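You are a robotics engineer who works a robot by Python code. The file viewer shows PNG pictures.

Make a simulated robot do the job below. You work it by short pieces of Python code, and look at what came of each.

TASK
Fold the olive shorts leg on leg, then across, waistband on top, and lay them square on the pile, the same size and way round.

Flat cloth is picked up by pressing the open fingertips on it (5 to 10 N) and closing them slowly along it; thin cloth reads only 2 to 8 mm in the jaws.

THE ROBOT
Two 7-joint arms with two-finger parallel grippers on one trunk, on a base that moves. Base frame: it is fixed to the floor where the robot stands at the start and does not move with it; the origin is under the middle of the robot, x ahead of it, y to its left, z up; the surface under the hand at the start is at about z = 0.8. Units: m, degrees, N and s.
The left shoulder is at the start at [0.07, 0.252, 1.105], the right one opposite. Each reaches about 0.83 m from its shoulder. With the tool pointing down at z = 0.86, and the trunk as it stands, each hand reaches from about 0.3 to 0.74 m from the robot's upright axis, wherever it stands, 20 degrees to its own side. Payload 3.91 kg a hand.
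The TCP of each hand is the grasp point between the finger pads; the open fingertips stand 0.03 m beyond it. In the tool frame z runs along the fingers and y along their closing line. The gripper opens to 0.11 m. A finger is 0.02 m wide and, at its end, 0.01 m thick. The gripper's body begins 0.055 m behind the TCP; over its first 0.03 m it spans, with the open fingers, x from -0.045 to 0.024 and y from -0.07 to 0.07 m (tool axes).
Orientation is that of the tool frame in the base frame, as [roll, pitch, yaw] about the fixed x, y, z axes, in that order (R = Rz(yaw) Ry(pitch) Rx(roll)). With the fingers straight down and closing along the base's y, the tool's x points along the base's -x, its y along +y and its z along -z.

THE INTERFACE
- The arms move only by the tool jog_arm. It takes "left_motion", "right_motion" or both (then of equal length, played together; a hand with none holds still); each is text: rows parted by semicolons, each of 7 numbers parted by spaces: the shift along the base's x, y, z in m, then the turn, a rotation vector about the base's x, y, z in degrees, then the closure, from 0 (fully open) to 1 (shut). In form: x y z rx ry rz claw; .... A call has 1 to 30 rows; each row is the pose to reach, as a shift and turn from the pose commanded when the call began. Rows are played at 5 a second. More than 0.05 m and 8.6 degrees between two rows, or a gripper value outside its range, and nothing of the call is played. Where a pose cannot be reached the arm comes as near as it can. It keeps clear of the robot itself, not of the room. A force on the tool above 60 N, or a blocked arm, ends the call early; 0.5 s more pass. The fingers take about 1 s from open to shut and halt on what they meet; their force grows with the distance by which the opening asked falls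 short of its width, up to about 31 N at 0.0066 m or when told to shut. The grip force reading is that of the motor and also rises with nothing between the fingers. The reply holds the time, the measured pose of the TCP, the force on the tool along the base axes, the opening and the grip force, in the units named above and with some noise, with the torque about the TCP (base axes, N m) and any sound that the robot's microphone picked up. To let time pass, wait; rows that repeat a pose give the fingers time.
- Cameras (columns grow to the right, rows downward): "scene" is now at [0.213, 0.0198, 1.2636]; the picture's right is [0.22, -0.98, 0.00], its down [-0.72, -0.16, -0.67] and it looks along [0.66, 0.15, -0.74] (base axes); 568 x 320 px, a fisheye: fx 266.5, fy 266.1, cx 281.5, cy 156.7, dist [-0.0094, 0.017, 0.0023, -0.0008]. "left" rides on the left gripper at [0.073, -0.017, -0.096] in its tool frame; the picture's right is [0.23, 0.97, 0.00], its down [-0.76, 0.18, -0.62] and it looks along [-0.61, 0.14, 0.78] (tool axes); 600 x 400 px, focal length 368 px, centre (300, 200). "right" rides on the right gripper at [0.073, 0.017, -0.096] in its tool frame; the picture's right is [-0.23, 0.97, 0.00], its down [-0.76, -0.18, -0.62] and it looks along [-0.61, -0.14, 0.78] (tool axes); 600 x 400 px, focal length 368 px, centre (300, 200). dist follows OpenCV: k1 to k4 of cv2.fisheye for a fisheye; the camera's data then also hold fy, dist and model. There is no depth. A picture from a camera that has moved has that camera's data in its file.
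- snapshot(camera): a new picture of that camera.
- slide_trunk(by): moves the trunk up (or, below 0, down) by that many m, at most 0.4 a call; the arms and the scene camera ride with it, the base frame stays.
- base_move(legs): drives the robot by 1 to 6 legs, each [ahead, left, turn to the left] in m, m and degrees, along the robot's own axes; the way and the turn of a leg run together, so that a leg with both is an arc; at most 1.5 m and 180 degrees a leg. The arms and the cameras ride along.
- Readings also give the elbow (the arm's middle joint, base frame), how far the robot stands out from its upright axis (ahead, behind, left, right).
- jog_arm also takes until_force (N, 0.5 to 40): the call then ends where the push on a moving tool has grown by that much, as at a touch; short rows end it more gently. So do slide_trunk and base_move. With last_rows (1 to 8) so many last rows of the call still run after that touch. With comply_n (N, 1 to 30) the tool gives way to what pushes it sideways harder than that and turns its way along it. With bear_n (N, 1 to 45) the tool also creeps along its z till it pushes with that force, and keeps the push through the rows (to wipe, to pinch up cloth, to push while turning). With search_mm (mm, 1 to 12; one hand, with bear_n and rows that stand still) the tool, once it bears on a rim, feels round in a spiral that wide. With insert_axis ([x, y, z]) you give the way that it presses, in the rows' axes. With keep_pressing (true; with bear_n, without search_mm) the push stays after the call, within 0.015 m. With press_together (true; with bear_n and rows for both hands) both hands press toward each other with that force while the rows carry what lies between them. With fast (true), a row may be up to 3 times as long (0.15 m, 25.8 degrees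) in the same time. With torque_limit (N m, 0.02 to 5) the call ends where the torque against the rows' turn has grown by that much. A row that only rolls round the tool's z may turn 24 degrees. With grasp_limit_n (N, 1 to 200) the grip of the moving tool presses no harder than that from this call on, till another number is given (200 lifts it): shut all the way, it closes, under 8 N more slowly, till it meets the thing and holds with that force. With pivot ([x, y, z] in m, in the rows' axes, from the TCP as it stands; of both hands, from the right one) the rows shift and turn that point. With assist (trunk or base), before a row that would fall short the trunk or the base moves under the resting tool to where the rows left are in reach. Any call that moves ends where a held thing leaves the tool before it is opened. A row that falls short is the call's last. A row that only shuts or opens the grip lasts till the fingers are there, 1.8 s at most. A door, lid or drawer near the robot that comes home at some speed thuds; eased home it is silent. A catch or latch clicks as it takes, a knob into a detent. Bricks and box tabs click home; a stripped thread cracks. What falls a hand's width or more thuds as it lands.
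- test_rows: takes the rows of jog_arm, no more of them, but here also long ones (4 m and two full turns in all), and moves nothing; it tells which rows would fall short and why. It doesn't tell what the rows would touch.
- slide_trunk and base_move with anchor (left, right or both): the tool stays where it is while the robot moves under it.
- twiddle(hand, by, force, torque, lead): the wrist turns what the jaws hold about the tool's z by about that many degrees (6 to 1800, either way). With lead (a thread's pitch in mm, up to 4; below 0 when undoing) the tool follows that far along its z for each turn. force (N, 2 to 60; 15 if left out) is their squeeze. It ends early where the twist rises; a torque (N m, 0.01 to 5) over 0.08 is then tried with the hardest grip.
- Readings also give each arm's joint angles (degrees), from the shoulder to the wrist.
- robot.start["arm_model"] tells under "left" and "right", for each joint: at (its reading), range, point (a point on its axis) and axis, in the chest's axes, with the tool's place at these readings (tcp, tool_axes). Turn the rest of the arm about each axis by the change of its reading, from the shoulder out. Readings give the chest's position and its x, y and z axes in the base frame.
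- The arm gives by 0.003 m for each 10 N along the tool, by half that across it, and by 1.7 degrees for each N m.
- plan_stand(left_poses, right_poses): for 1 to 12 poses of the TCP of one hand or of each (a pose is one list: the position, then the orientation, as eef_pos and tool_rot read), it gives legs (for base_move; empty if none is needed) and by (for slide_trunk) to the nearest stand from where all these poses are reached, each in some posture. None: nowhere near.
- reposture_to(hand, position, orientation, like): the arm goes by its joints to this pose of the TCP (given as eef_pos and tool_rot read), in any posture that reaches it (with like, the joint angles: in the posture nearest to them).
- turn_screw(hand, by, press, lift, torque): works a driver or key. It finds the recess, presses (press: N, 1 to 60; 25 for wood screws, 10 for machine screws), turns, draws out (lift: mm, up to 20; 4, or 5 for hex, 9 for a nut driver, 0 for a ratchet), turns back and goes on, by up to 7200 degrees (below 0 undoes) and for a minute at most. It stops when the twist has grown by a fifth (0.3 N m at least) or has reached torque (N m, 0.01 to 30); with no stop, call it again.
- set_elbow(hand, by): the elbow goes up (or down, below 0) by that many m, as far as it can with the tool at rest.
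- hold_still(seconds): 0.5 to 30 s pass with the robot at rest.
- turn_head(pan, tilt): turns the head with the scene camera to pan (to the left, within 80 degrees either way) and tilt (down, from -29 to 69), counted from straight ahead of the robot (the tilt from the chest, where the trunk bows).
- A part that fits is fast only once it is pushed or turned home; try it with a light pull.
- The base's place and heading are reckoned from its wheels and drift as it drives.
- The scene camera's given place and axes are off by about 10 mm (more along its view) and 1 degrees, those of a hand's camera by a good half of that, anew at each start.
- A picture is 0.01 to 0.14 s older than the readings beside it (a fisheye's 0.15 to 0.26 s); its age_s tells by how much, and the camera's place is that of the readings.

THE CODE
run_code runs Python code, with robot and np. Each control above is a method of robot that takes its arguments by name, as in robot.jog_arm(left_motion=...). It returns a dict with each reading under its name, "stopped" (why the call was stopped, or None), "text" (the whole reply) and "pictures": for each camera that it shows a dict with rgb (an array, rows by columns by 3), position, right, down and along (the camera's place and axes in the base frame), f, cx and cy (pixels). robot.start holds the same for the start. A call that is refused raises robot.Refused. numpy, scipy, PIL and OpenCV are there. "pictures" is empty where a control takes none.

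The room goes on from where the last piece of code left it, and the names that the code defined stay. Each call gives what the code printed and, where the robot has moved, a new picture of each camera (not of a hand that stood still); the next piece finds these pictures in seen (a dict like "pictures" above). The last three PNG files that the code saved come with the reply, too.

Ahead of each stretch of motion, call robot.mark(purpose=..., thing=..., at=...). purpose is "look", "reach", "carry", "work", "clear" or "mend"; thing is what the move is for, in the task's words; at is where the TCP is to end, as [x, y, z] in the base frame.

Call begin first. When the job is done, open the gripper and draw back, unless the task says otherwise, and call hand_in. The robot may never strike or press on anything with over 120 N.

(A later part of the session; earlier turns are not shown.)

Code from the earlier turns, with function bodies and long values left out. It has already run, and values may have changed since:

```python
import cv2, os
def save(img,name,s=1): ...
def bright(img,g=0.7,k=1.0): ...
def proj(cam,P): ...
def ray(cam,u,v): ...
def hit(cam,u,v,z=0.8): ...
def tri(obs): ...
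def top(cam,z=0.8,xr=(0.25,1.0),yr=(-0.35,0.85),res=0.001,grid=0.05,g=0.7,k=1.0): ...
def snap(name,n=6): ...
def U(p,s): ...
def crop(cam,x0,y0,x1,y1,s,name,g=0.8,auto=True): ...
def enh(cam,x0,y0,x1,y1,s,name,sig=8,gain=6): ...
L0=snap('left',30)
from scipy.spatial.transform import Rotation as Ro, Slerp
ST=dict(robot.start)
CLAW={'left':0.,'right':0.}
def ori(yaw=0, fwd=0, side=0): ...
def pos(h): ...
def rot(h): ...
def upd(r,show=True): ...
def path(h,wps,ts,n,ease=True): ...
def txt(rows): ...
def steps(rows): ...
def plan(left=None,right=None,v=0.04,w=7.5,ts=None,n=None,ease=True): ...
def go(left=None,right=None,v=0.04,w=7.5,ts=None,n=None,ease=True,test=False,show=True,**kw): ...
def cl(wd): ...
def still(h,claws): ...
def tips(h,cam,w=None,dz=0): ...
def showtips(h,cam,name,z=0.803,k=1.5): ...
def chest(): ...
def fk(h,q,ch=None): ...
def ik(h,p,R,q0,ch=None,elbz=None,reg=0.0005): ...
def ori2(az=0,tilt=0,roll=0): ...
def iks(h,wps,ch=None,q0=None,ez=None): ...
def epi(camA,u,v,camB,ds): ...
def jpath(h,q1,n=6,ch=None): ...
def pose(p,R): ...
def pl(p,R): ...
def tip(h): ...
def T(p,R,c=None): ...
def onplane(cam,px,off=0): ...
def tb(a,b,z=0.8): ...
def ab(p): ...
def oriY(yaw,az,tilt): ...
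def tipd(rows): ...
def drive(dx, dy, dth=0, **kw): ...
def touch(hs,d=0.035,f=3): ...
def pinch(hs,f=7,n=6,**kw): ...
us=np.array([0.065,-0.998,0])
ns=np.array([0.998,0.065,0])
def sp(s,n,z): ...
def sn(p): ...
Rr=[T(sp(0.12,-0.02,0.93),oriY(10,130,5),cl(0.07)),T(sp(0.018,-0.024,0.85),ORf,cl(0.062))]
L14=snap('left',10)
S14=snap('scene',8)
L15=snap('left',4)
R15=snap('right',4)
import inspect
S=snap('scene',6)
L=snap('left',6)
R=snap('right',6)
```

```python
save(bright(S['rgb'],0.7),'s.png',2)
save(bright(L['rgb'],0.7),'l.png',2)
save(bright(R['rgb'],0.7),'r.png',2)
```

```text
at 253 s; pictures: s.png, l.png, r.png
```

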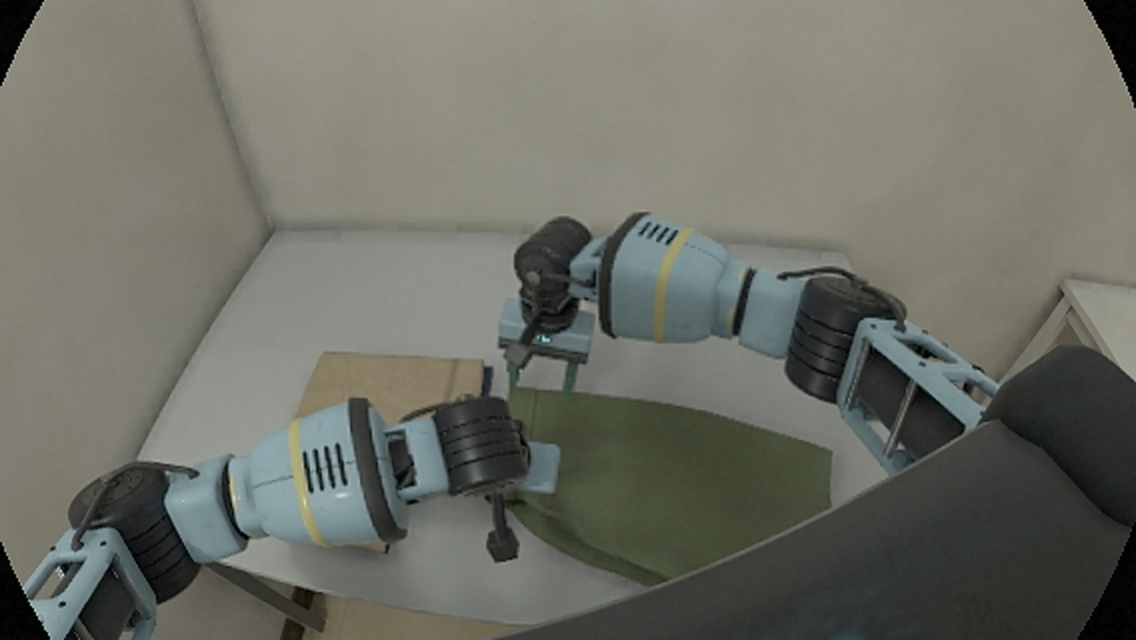

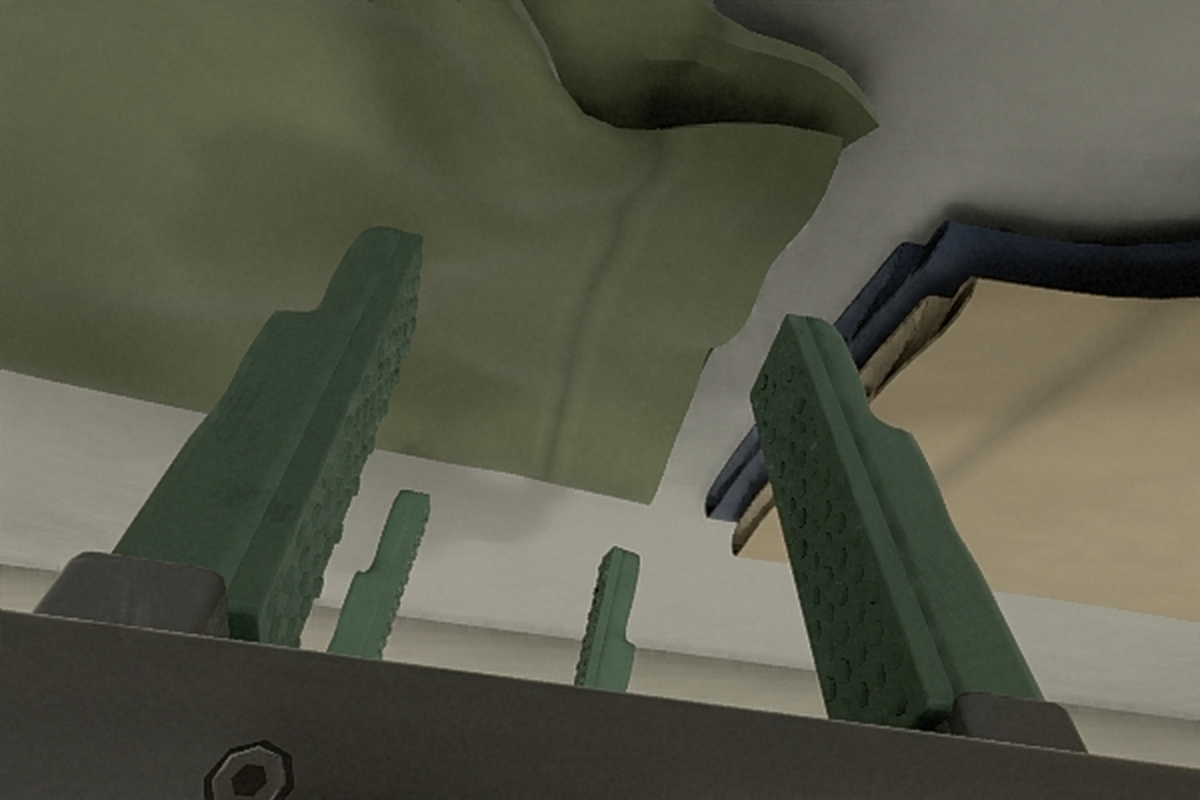

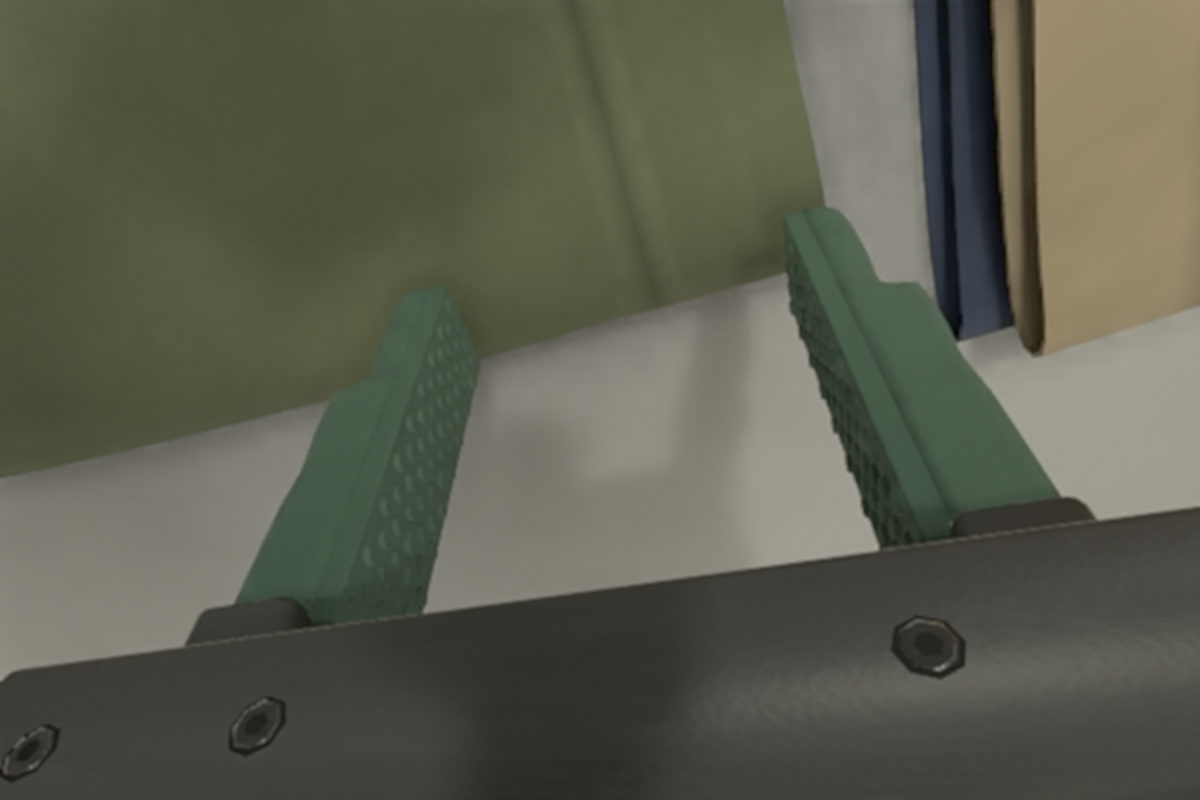

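```python
robot.mark(purpose='reach',thing='waistband of the olive shorts',at=[0.442,0.256,0.832])
r=go(left=[(pos('left')+[0,0,-0.036],)],right=[(pos('right')+[0,0,-0.036],)],v=0.015,show=False)
print(tip('left'),tip('right'),ST['left_wrist_force'],ST['right_wrist_force'])
r=go(left=[(pos('left')+[0,0,-0.016],)],right=[(pos('right')+[0,0,-0.016],)],v=0.004,ease=False,until_force=3,show=False)
print(r['stopped'],tip('left'),tip('right'),ST['left_wrist_force'],ST['right_wrist_force'])
```

```text
[0.45355958 0.25761951 0.81416491] [0.58711331 0.27075149 0.81418721] [-0.2, 0.0, 0.0] [0.0, 0.2, 0.5]
stopped in row 3 (right hand): the force on the tool changed by as much as was asked; the commanded pose now lies on the row's line, as far along as the tool got [0.45335958 0.25771951 0.81046491] [0.5872255  0.2710523  0.81177576] [0.0, 0.1, 0.2] [0.0, 0.2, 1.8]
at 256 s; pictures: scene, right, left
```

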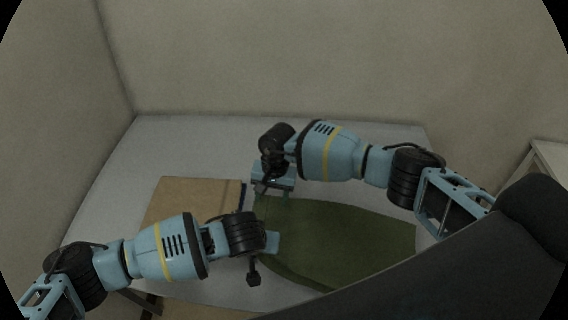

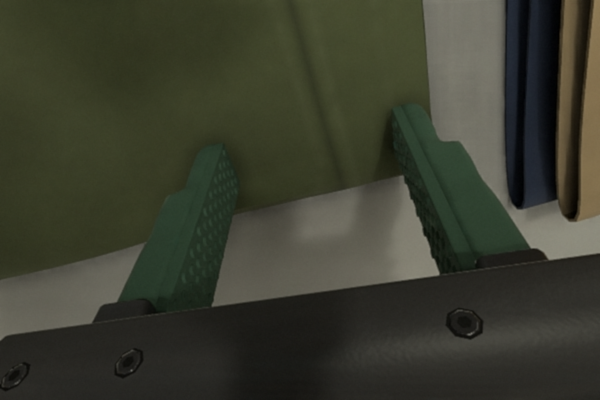

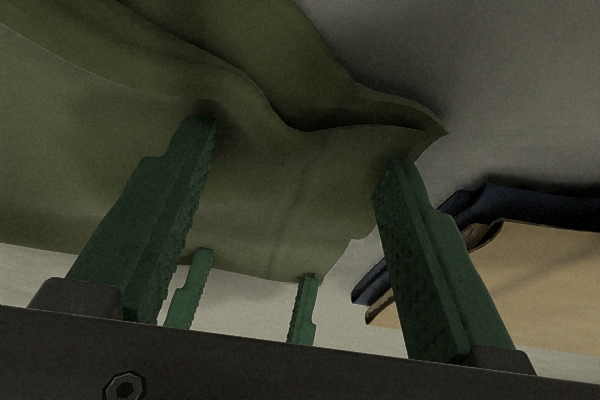

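```python
r=pinch(['left','right'],f=9,n=8)
print(tip('left'),tip('right'))
L=snap('left',6); R=snap('right',6)
save(bright(L['rgb'],0.6),'l.png',2)
save(bright(R['rgb'],0.6),'r.png',2)
```

```text
t 259.7 stopped: None
  left [0.4457, 0.2551, 0.8336] [-179.8, 22.5, -176.1] F [0.0, -0.9, 9.0] w 0.0077 g 21.2
  right [0.589, 0.2681, 0.8377] [173.1, -4.4, -175.8] F [1.1, -0.5, 9.5] w 0.003 g 30.9
   left joints allow a turn about the tool's z of: [280.0, -150.0] | right joints allow a turn about the tool's z of: [300.0, -60.0]
[0.45716097 0.25577637 0.80588378] [0.58645728 0.27152708 0.80800506]
at 260 s; pictures: scene, right, left, l.png, r.png
```

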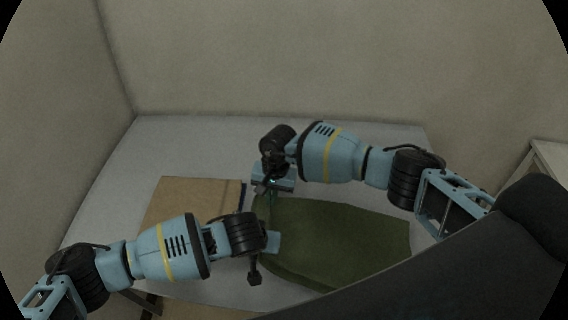

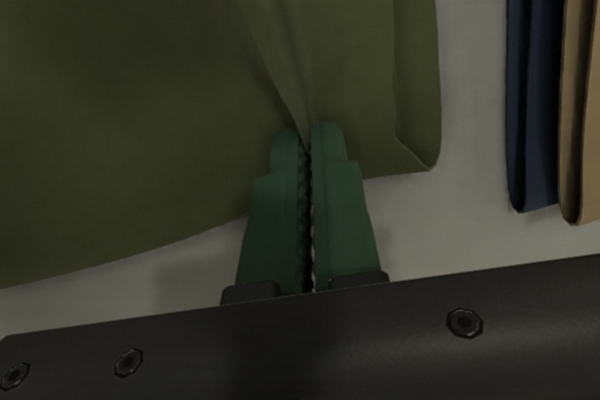

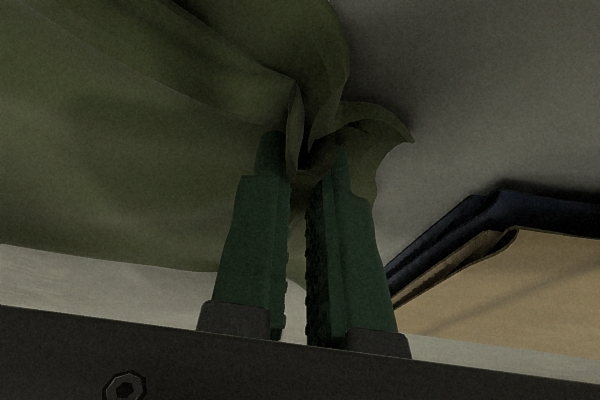

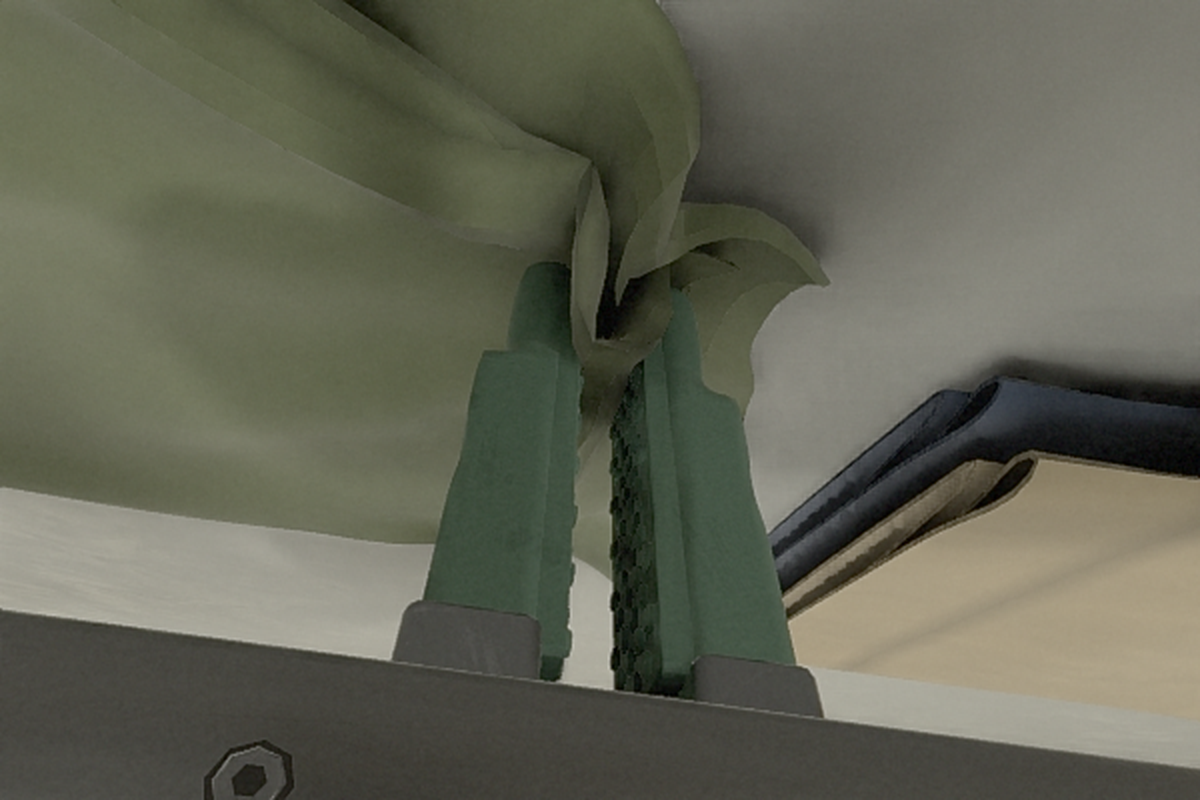

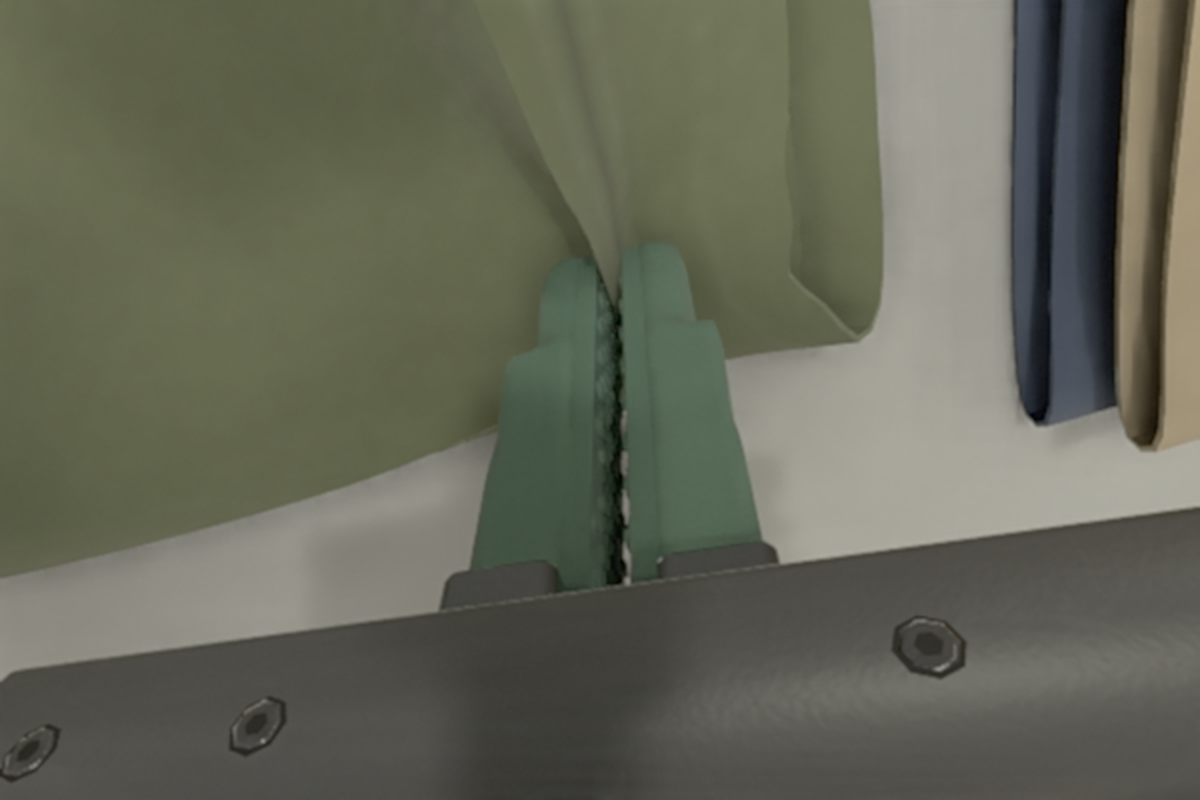

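```python
print(sn(tip('left')),sn(tip('right')))
robot.mark(purpose='work',thing='olive shorts (cross fold, waistband over the legs)',at=[0.447,0.235,0.91])
d=np.array([us[0],us[1],0])*0.02+[0,0,0.075]
r=go(left=[(pos('left')+d,)],right=[(pos('right')+d,)],v=0.025)
S=snap('scene',6);L=snap('left',6); R=snap('right',6)
save(bright(L['rgb'],0.6),'l.png',2)
save(bright(R['rgb'],0.6),'r.png',2)
crop(S,200,150,440,320,5,'s.png')
```

```text
[ 0.024 -0.155  0.806] [ 0.017 -0.025  0.808]
t 261.7 stopped: None
  left [0.4472, 0.2375, 0.9041] [-179.9, 22.1, -176.0] F [0.2, -0.2, -1.2] w 0.0075 g 20.9
  right [0.5906, 0.2475, 0.9079] [173.7, -4.8, -175.9] F [0.3, 0.3, -0.6] w 0.0025 g 30.9
   left joints allow a turn about the tool's z of: [260.0, -140.0] | right joints allow a turn about the tool's z of: [300.0, -60.0]
at 262 s; pictures: scene, right, left, l.png, r.png, s.png
```

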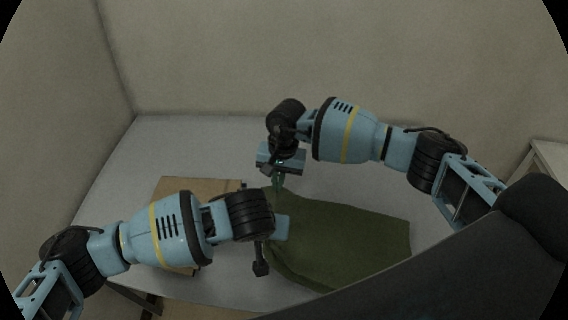

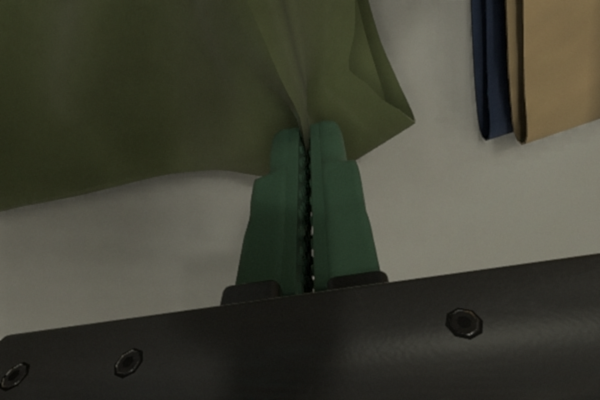

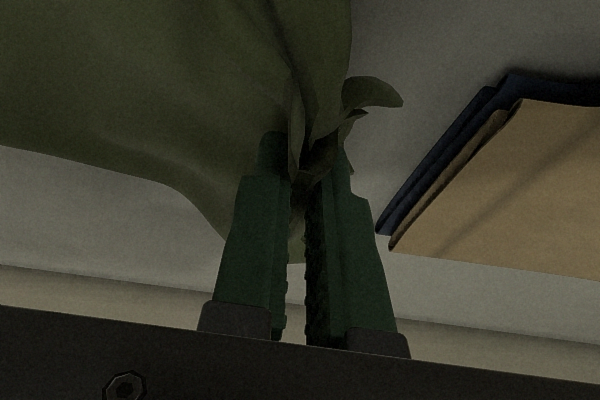

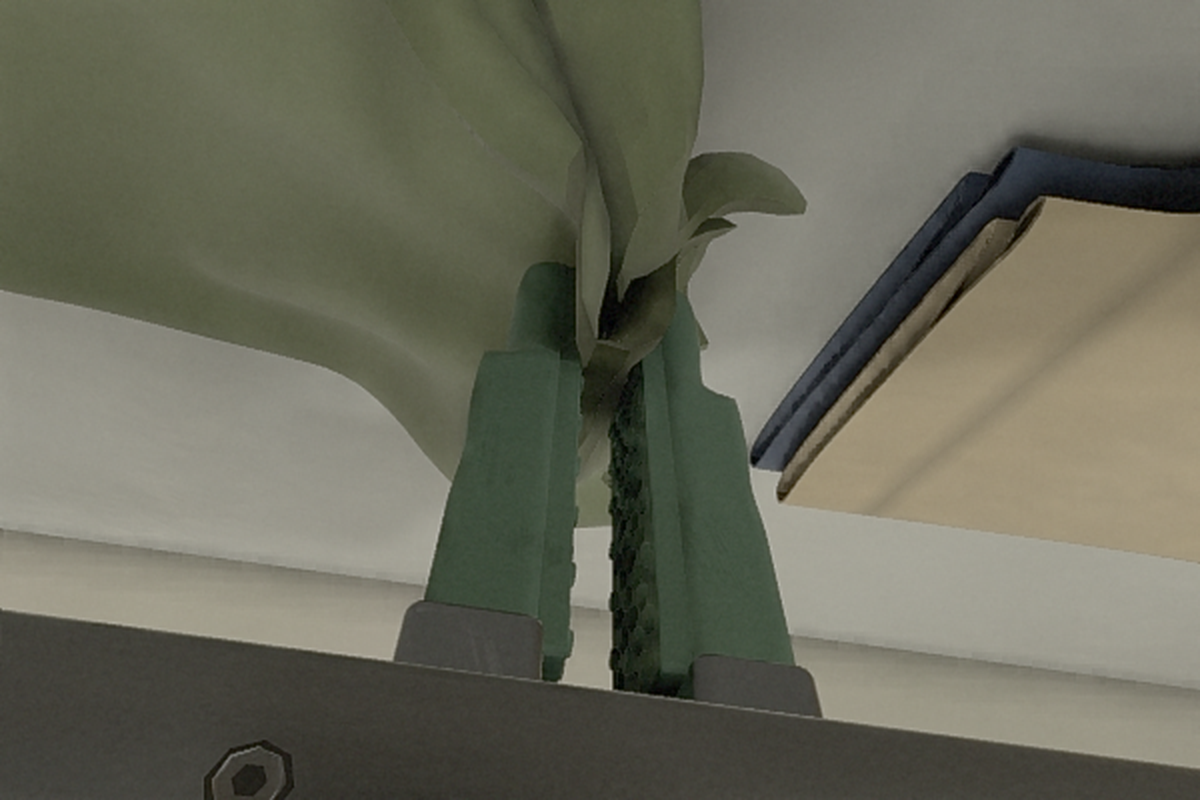

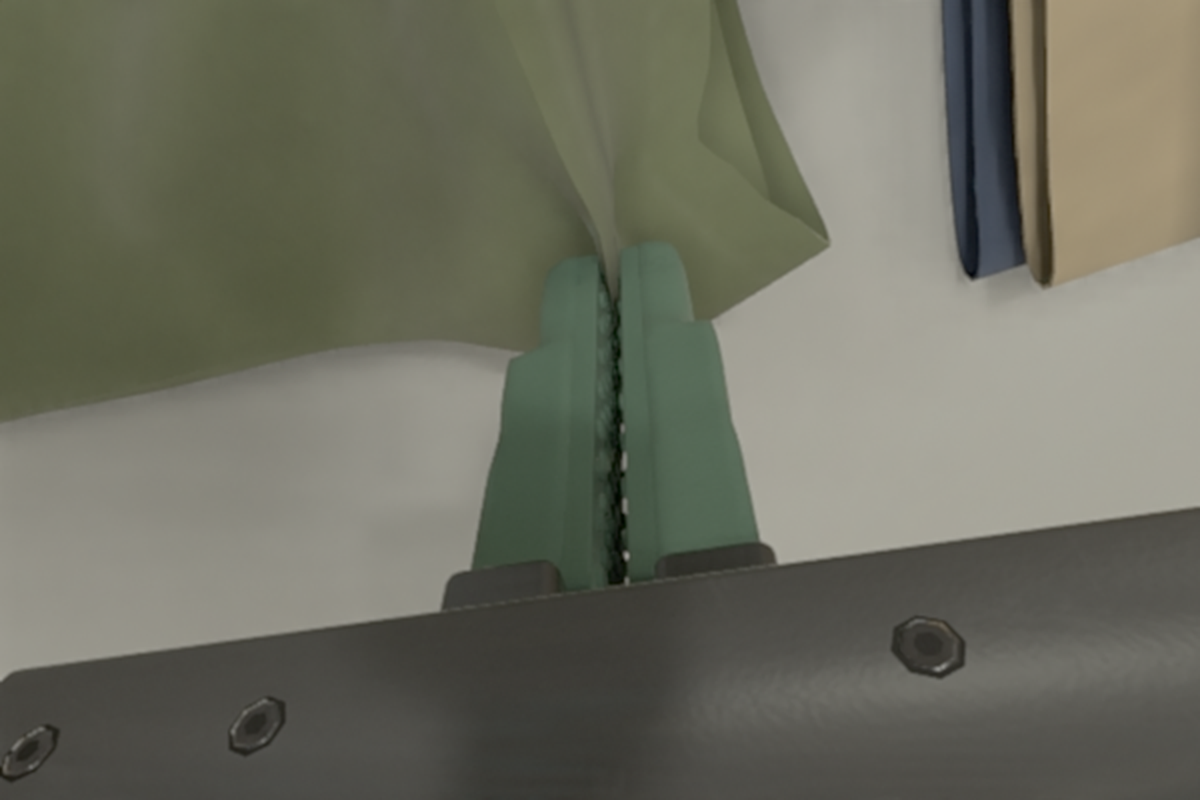

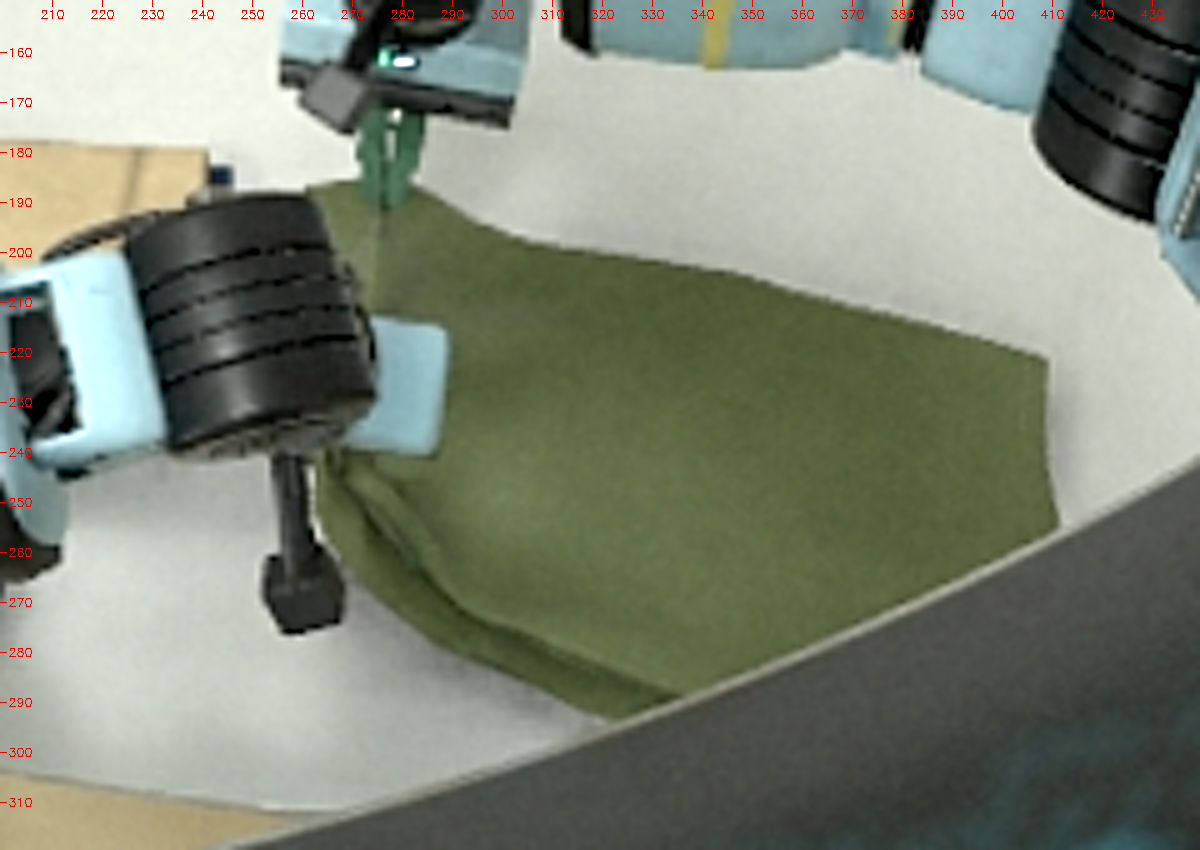

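```python
print(ST['chest position'],ST['chest axes'],ST['robot x, y, heading'],ST['left_joint angles'],ST['right_joint angles'],ST['trunk travel left (down, up)'])
for c,u,v in ((S,409,221.5),(S14,415.5,226)):
    print(sn(hit(c,u,v,0.803)))
print([ (j['range']) for j in robot.start['arm_model']['left']['joints']] if 'joints' in robot.start['arm_model']['left'] else robot.start['arm_model']['left'])
```

```text
[0.0638, 0.1041, 1.2586] [[0.848, 0.5095, -0.1457], [-0.515, 0.8572, 0.0], [0.1249, 0.075, 0.9893]] [0.0715, 0.1063, 31.0] [68.9, 6.0, -89.7, 96.9, 40.6, -81.0, 65.1] [71.7, 27.1, -74.5, 76.4, -107.1, 82.3, -106.8] [-0.509, 0.006]
[ 0.429 -0.026  0.803]
[ 0.449 -0.04   0.803]
{'at': [-7.39, 126.86, 50.18, 113.38, 119.33, -85.26, 48.23], 'range': [[-66.0, 170.0], [-23.0, 147.0], [-147.0, 147.0], [2.0, 144.0], [-164.0, 164.0], [-115.0, 115.0], [-172.0, 172.0]], 'point': [[0.02, 0.182, 0.0], [0.02, 0.252, 0.0], [0.0277, 0.3319, 0.0594], [0.0671, 0.5045, 0.2138], [0.1391, 0.4482, 0.2608], [0.2697, 0.2936, 0.3126], [0.2962, 0.2937, 0.2644]], 'axis': [[0.0, -1.0, 0.0], [0.9917, 0.0, -0.1286], [-0.0771, -0.8001, -0.5949], [0.6958, 0.3841, -0.6069], [-0.6248, 0.7404, -0.2478], [-0.6496, -0.669, -0.3611], [-0.4833, -0.0033, 0.8755]], 'slides': [False, False, False, False, False, False, False], 'tcp': [0.3615, 0.2942, 0.1462], 'tool_axes': [[-0.8755, -0.0038, -0.4833], [-0.0049, 1.0, 0.001], [0.4833, 0.0033, -0.8755]]}
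at 262 s; pictures: none, as the robot has not moved
```

```python
def chest_at(x,y,hd,dz=0):
    c,C=chest(); bx,by,bh=ST['robot x, y, heading']
    Rz=Ro.from_euler('z',hd-bh,degrees=True).as_matrix()
    c2=np.array([x,y,0])+Rz@(c-np.array([bx,by,0]))+[0,0,dz]
    return c2,Rz@C
def lean_n(R,deg):  # rotate about the far axis: fingers go toward +y
    return Ro.from_rotvec(np.radians(deg)*np.array([ns[0],ns[1],0]))*R
def chk(h,wps,ch,q0=None):
    q=np.array(ST[h+'_joint angles']) if q0 is None else q0
    out=[]
    for w in wps:
        q,e,el=ik(h,np.array(w[0],float),w[1],q,ch,reg=0.002)
        p,Rm,pts=fk(h,q,ch); ea=np.degrees(Ro.from_matrix(Rm@w[1].as_matrix().T).magnitude())
        out.append((q,e,ea,el))
    return out
RL0,RR0=rot('left'),rot('right')
for base in [(0.09,-0.06,31),(0.09,-0.06,10),(0.09,-0.16,31),(0.09,-0.16,10),(0.09,-0.16,0),(0.09,-0.26,20),(0.12,-0.26,0),(0.12,-0.3,10)]:
    ch=chest_at(*base)
    for lean in (30,45):
        s=''
        for h,R0,n in (('left',RL0,-0.155),('right',RR0,-0.025)):
            wps=[T(sp(0.3,n,0.96),lean_n(R0,lean*0.4)),T(sp(0.37,n,0.9),lean_n(R0,lean*0.7)),T(sp(0.43,n,0.835),lean_n(R0,lean))]
            o=chk(h,wps,ch)
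            s+=' | %s q %s e %.3f %.1f'%(h[0],o[-1][0].round(0),max(x[1] for x in o),max(x[2] for x in o))
        print(base,lean,s)
```

```text
(0.09, -0.06, 31) 30  | l q [ 41. -23. -90.  74.  -1. -94.  53.] e 0.063 17.2 | r q [  41.   70.  -61.   95.  -74.   45. -151.] e 0.000 0.0
(0.09, -0.06, 31) 45  | l q [ 34. -23. -90.  73. -18. -97.  42.] e 0.084 22.8 | r q [  17.   62.  -32.   88.  -62.   51. -172.] e 0.000 0.0
(0.09, -0.06, 10) 30  | l q [  56.  -23.  -90.   62.   19. -104.   70.] e 0.023 6.1 | r q [  56.   36.  -60.   72.  -87.   67. -156.] e 0.000 0.0
(0.09, -0.06, 10) 45  | l q [  52.  -23.  -90.   62.    9. -110.   62.] e 0.048 12.7 | r q [  47.   33.  -46.   65.  -78.   70. -172.] e 0.000 0.0
(0.09, -0.16, 31) 30  | l q [  49.  -23.  -90.   68.    7. -100.   53.] e 0.018 5.0 | r q [  46.   56.  -60.   92.  -88.   49. -136.] e 0.000 0.0
(0.09, -0.16, 31) 45  | l q [  43.  -23.  -90.   68.  -10. -104.   44.] e 0.039 10.6 | r q [  33.   54.  -46.   87.  -72.   46. -159.] e 0.000 0.0
(0.09, -0.16, 10) 30  | l q [  67.  -13. -101.   73.   36. -106.   79.] e 0.000 0.0 | r q [  59.   24.  -62.   67.  -93.   65. -149.] e 0.000 0.0
(0.09, -0.16, 10) 45  | l q [  63.  -23. -104.   56.   30. -112.   70.] e 0.000 0.0 | r q [  51.   24.  -52.   62.  -82.   64. -165.] e 0.000 0.0
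(0.09, -0.16, 0) 30  | l q [  67.   -4.  -98.   81.   38. -110.   86.] e 0.000 0.0 | r q [  63.    8.  -63.   49.  -94.   69. -158.] e 0.000 0.0
(0.09, -0.16, 0) 45  | l q [  70.  -14. -109.   66.   46. -113.   83.] e 0.000 0.0 | r q [  56.    7.  -49.   45.  -90.   71. -172.] e 0.002 1.0
(0.09, -0.26, 20) 30  | l q [  69.   -5. -102.   83.   33. -102.   72.] e 0.000 0.0 | r q [  58.   25.  -63.   69.  -97.   59. -137.] e 0.000 0.0
(0.09, -0.26, 20) 45  | l q [  68.  -15. -109.   70.   32. -109.   68.] e 0.000 0.0 | r q [  49.   25.  -53.   67.  -87.   54. -154.] e 0.000 0.0
(0.12, -0.26, 0) 30  | l q [  65.   14.  -99.  103.   34. -114.   89.] e 0.000 0.0 | r q [  70.   -1.  -84.   46.  -80.   56. -151.] e 0.020 5.0
(0.12, -0.26, 0) 45  | l q [  74.    2. -114.   92.   50. -115.   94.] e 0.000 0.0 | r q [  64.    1.  -76.   43.  -69.   55. -169.] e 0.012 2.9
(0.12, -0.3, 10) 30  | l q [  66.   12. -100.  101.   31. -109.   80.] e 0.000 0.0 | r q [  71.    8.  -86.   56.  -82.   50. -140.] e 0.010 2.5
(0.12, -0.3, 10) 45  | l q [  71.    2. -111.   91.   38. -115.   82.] e 0.000 0.0 | r q [  62.   11.  -75.   55.  -74.   47. -158.] e 0.002 0.4
at 262 s; pictures: none, as the robot has not moved
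```

```python
b0=np.array(ST['robot x, y, heading'])
for sA,hA,lA in ((0.22,0.18,5),(0.25,0.175,10),(0.28,0.155,15)):
  for b1 in ((0.08,-0.17,12),(0.06,-0.17,8),(0.08,-0.2,18)):
    print('--',sA,b1)
    for h,R0,n in (('left',RL0,-0.155),('right',RR0,-0.025)):
        q=np.array(ST[h+'_joint angles'])
        wA=T(sp(sA,n,0.8+hA),lean_n(R0,lA))
        o=chk(h,[T(sp(0.13,n,0.95),R0),wA],chest(),q); q=o[-1][0]; es=[o[-1][1]]; qs=[q]
        for t in np.linspace(0,1,6)[1:]:
            ch=chest_at(*(b0+(np.array(b1)-b0)*t)); o=chk(h,[wA],ch,q); q=o[0][0]; es.append(o[0][1]); qs.append(q)
        o=chk(h,[T(sp(0.35,n,0.91),lean_n(R0,30)),T(sp(0.43,n,0.835),lean_n(R0,45))],ch,q)
        print(h[0],np.round(es,3),qs[0].round(0),qs[-1].round(0),'end',o[-1][0].round(0),round(o[-1][1],3))
```

```text
-- 0.22 (0.08, -0.17, 12)
l [0.008 0.    0.    0.    0.    0.   ] [ 80. -23. -90.  83.  50. -92.  75.] [ 81.  39. -84. 123.  53. -91.  73.] end [  58.  -23.  -96.   54.   18. -112.   62.] 0.0
r [0.    0.    0.    0.    0.    0.005] [  71.   62.  -66.  106.  -93.   85. -112.] [  92.  -23.  -88.   16.  -85.   79. -135.] end [  58.   27.  -66.   61.  -69.   56. -167.] 0.0
-- 0.22 (0.06, -0.17, 8)
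l [0.008 0.    0.    0.    0.    0.   ] [ 80. -23. -90.  83.  50. -92.  75.] [ 80.  42. -83. 122.  53. -91.  73.] end [  69.  -22. -109.   52.   40. -107.   71.] 0.0
r [0.    0.    0.    0.    0.    0.022] [  71.   62.  -66.  106.  -93.   85. -112.] [  92.  -23.  -90.   20.  -84.   75. -135.] end [  55.   13.  -44.   46.  -89.   70. -172.] 0.001
-- 0.22 (0.08, -0.2, 18)
l [0.008 0.    0.    0.    0.    0.   ] [ 80. -23. -90.  83.  50. -92.  75.] [ 82.  37. -84. 118.  54. -88.  65.] end [  60.  -23. -100.   56.   20. -110.   61.] 0.0
r [0.    0.    0.    0.    0.    0.003] [  71.   62.  -66.  106.  -93.   85. -112.] [  91.  -22.  -72.   11. -100.   81. -134.] end [  48.   29.  -50.   67.  -83.   58. -160.] 0.0
-- 0.25 (0.08, -0.17, 12)
l [0.032 0.    0.    0.    0.    0.   ] [ 77. -23. -90.  85.  45. -92.  74.] [  79.   30.  -84.  120.   50. -100.   75.] end [  58.  -23.  -96.   54.   18. -112.   62.] 0.0
r [0. 0. 0. 0. 0. 0.] [  68.   69.  -65.  108.  -89.   77. -118.] [  85.   -9.  -74.   39.  -98.   81. -127.] end [  53.   25.  -54.   61.  -80.   62. -166.] 0.0
-- 0.25 (0.06, -0.17, 8)
l [0.032 0.    0.    0.    0.    0.   ] [ 77. -23. -90.  85.  45. -92.  74.] [ 79.  34. -83. 119.  50. -99.  75.] end [  68.  -22. -107.   52.   37. -108.   70.] 0.0
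r [0.    0.    0.    0.    0.    0.006] [  68.   69.  -65.  108.  -89.   77. -118.] [  91.  -23.  -86.   13.  -83.   77. -143.] end [  55.   13.  -44.   46.  -89.   70. -172.] 0.001
-- 0.25 (0.08, -0.2, 18)
l [0.032 0.    0.    0.    0.    0.   ] [ 77. -23. -90.  85.  45. -92.  74.] [ 80.  29. -85. 116.  50. -95.  68.] end [  60.  -23. -100.   56.   20. -110.   61.] 0.0
r [0. 0. 0. 0. 0. 0.] [  68.   69.  -65.  108.  -89.   77. -118.] [  85.   -5.  -74.   43.  -99.   80. -122.] end [  50.   30.  -53.   67.  -81.   57. -160.] 0.0
-- 0.28 (0.08, -0.17, 12)
l [0.055 0.018 0.    0.    0.    0.   ] [ 69. -23. -90.  85.  35. -92.  70.] [  75.   22.  -84.  115.   44. -106.   75.] end [  58.  -23.  -96.   54.   18. -112.   62.] 0.0
r [0. 0. 0. 0. 0. 0.] [  64.   76.  -67.  107.  -84.   68. -127.] [  82.    1.  -76.   53.  -96.   75. -125.] end [  54.   25.  -57.   61.  -78.   60. -166.] 0.0
-- 0.28 (0.06, -0.17, 8)
l [0.055 0.017 0.    0.    0.    0.   ] [ 69. -23. -90.  85.  35. -92.  70.] [  75.   25.  -83.  114.   45. -106.   75.] end [  66.  -22. -105.   52.   34. -108.   69.] 0.0
r [0. 0. 0. 0. 0. 0.] [  64.   76.  -67.  107.  -84.   68. -127.] [  84.  -11.  -75.   31.  -93.   76. -138.] end [  55.   13.  -44.   46.  -90.   70. -172.] 0.001
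-- 0.28 (0.08, -0.2, 18)
l [0.055 0.018 0.    0.    0.    0.   ] [ 69. -23. -90.  85.  35. -92.  70.] [  76.   21.  -85.  112.   44. -102.   68.] end [  60.  -23. -100.   56.   20. -110.   61.] 0.0
r [0. 0. 0. 0. 0. 0.] [  64.   76.  -67.  107.  -84.   68. -127.] [  81.    6.  -75.   56.  -97.   75. -120.] end [  51.   31.  -56.   67.  -78.   55. -161.] 0.0
at 262 s; pictures: none, as the robot has not moved
```

```python
robot.mark(purpose='work',thing='olive shorts (cross fold, waistband over the legs)',at=[0.47,0.02,0.99])
WL=[T(sp(0.09,-0.155,0.925),lean_n(RL0,2)),T(sp(0.15,-0.155,0.965),lean_n(RL0,8))]
WR=[T(sp(0.087,-0.025,0.925),lean_n(RR0,2)),T(sp(0.147,-0.025,0.965),lean_n(RR0,8))]
t=go(left=WL,right=WR,v=0.03,test=True)
if 'every row' in t['text']:
    go(left=WL,right=WR,v=0.03)
    drive(0.007,-0.11,0)
    print(sn(tip('left')),sn(tip('right')))
S=snap('scene',6); crop(S,170,130,440,320,4,'s.png')
```

```text
6 rows; every row is in reach
t 263.8 stopped: None
  left [0.4545, 0.125, 0.992] [171.7, 21.7, -179.2] F [0.1, 0.1, -1.1] w 0.0075 g 20.5
  right [0.5969, 0.1344, 0.9938] [165.6, -4.7, -175.3] F [0.1, 0.0, -0.4] w 0.0025 g 30.8
   left joints allow a turn about the tool's z of: [130.0, -40.0] | right joints allow a turn about the tool's z of: [280.0, -60.0]
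t 265.7 stopped: None
  left [0.4611, 0.0151, 0.9926] [171.2, 22.0, -179.4] F [0.3, 0.1, -1.2] w 0.0075 g 20.8
  right [0.6045, 0.024, 0.9944] [165.5, -4.7, -175.3] F [-0.1, 0.3, -0.3] w 0.0025 g 30.9
base [0.0804, -0.0, 31.1]
[ 0.261 -0.155  0.965] [ 0.258 -0.025  0.965]
at 266 s; pictures: scene, right, left, s.png
```

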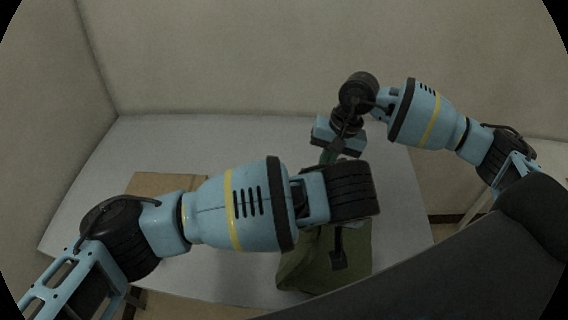

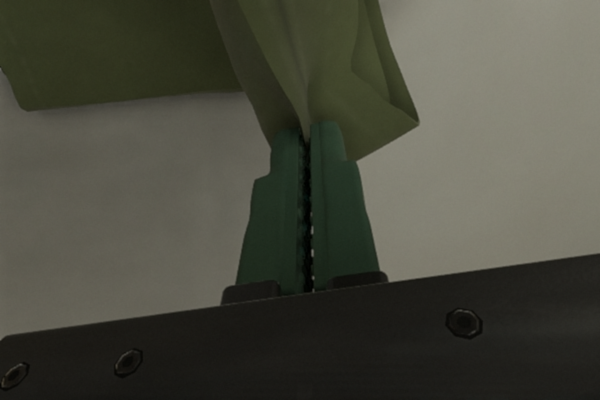

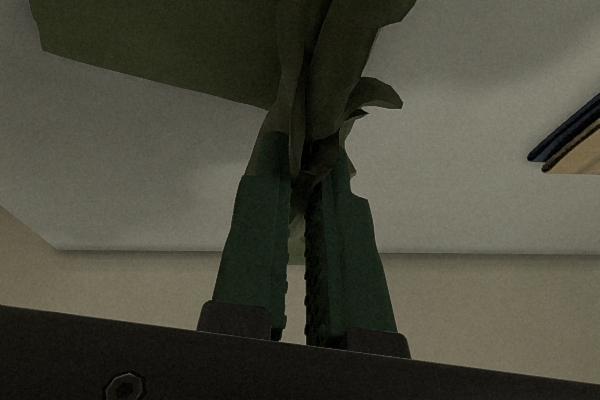

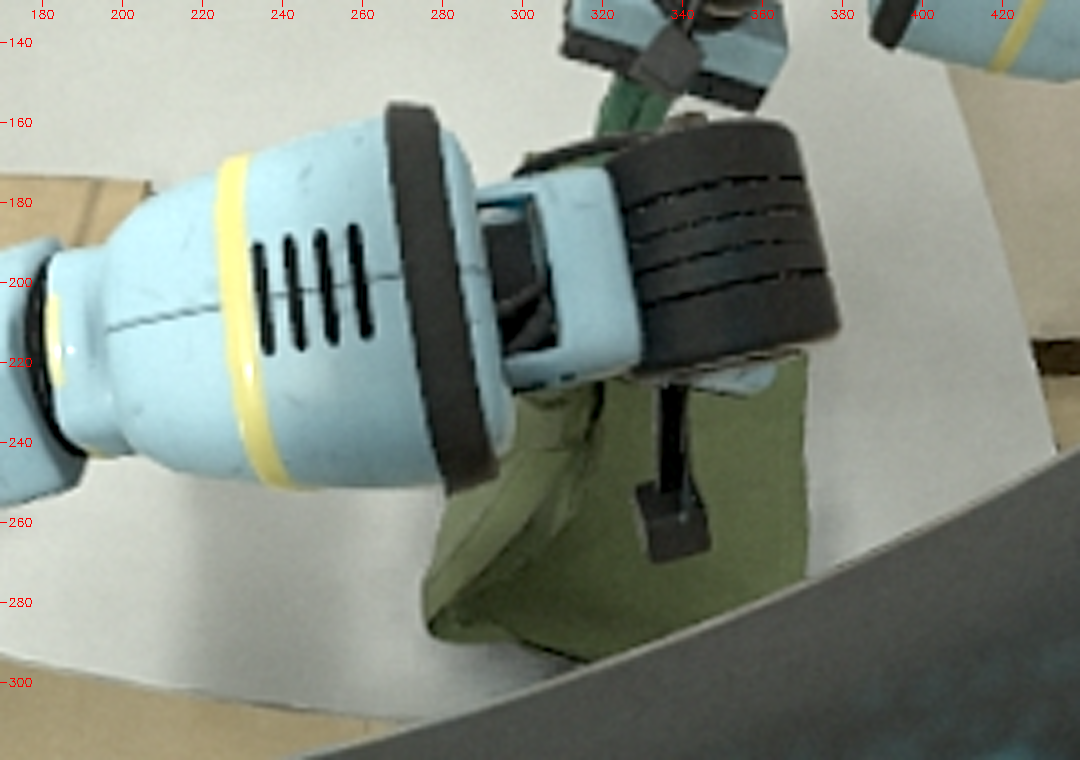

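```python
b0=np.array(ST['robot x, y, heading']); b1=np.array((0.08,-0.19,14))
ok=True
for h,R0,n in (('left',RL0,-0.155),('right',RR0,-0.025)):
    q=np.array(ST[h+'_joint angles']); es=[]
    for t in np.linspace(0,1,6)[1:]:
        ch=chest_at(*(b0+(b1-b0)*t)); o=chk(h,[(pos(h),rot(h))],ch,q); q=o[0][0]; es.append(o[0][1])
    o=chk(h,[T(sp(0.35,n,0.91),lean_n(R0,30)),T(sp(0.43,n,0.835),lean_n(R0,45))],ch,q)
    print(h[0],np.round(es,3),q.round(0),'end',o[-1][0].round(0),round(o[-1][1],3)); ok&=max(es)<0.002
if ok:
    d=b1-b0; drive(d[0],d[1],d[2],anchor='both')
    print(sn(tip('left')),sn(tip('right')),ST['left_joint angles'],ST['right_joint angles'])
```

```text
l [0. 0. 0. 0. 0.] [ 75.  31. -81. 118.  47. -97.  70.] end [  66.  -22. -107.   57.   33. -109.   68.] 0.0
r [0. 0. 0. 0. 0.] [  85.  -13.  -72.   31. -101.   81. -129.] end [  51.   23.  -51.   61.  -83.   61. -164.] 0.0
t 270.5 stopped: None
  left [0.4607, 0.0155, 0.9931] [171.2, 21.9, -179.6] F [0.3, 0.1, -1.2] w 0.0075 g 21.0
  right [0.6041, 0.0245, 0.9943] [165.7, -4.5, -175.1] F [-0.3, 0.2, -0.6] w 0.0025 g 31.0
base [0.0777, -0.1913, 14.1]
[ 0.26  -0.156  0.966] [ 0.257 -0.026  0.965] [74.4, 30.9, -80.0, 118.0, 47.0, -97.6, 69.2] [85.6, -12.8, -73.1, 30.5, -100.5, 80.9, -129.8]
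at 270 s; pictures: scene
```

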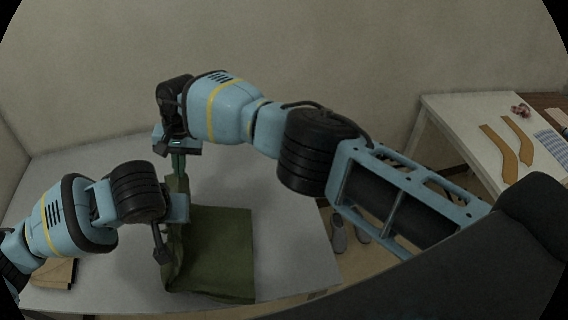

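```python
S=snap('scene',8); crop(S,130,130,330,320,5,'s.png')
def tops(cam,z,sr=(0.1,0.6),nr=(-0.38,0.08),res=0.0006,g=0.7,k=1.0,grid=0.05):
    ss=np.arange(sr[0],sr[1],res); nn=np.arange(nr[1],nr[0],-res)
    Nn,Ss=np.meshgrid(nn,ss,indexing='ij')
    P=np.stack([0.610+Ss*us[0]+Nn*ns[0],0.29+Ss*us[1]+Nn*ns[1],np.full_like(Ss,z)],-1)
    uv=proj(cam,P).astype(np.float32)
    im=cv2.remap(np.asarray(cam['rgb'],np.float32),uv[...,0],uv[...,1],cv2.INTER_CUBIC)
    im=bright(np.clip(im,0,255),g,k).copy(); ov=im.copy()
    for n in np.arange(np.ceil(nr[0]/grid)*grid,nr[1],grid):
        r=int(round((nr[1]-n)/res)); cv2.line(ov,(0,r),(im.shape[1],r),(255,255,0),1)
    for s in np.arange(np.ceil(sr[0]/grid)*grid,sr[1],grid):
        c=int(round((s-sr[0])/res)); cv2.line(ov,(c,0),(c,im.shape[0]),(255,255,0),1)
    im=cv2.addWeighted(ov,0.2,im,0.8,0)
    for n in np.arange(np.ceil(nr[0]/grid)*grid,nr[1],grid):
        r=int(round((nr[1]-n)/res)); cv2.putText(im,'%.2f'%n,(2,r-2),0,0.4,(255,0,0),1)
    for s in np.arange(np.ceil(sr[0]/grid)*grid,sr[1],grid):
        c=int(round((s-sr[0])/res)); cv2.putText(im,'%.2f'%s,(c-14,12),0,0.4,(255,0,0),1)
    return im
save(tops(S,0.803),'t.png')
print(sp(0,0,0),us,ns)
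```

```text
[0.61 0.29 0.  ] [ 0.065 -0.998  0.   ] [0.998 0.065 0.   ]
at 270 s; pictures: s.png, t.png
```

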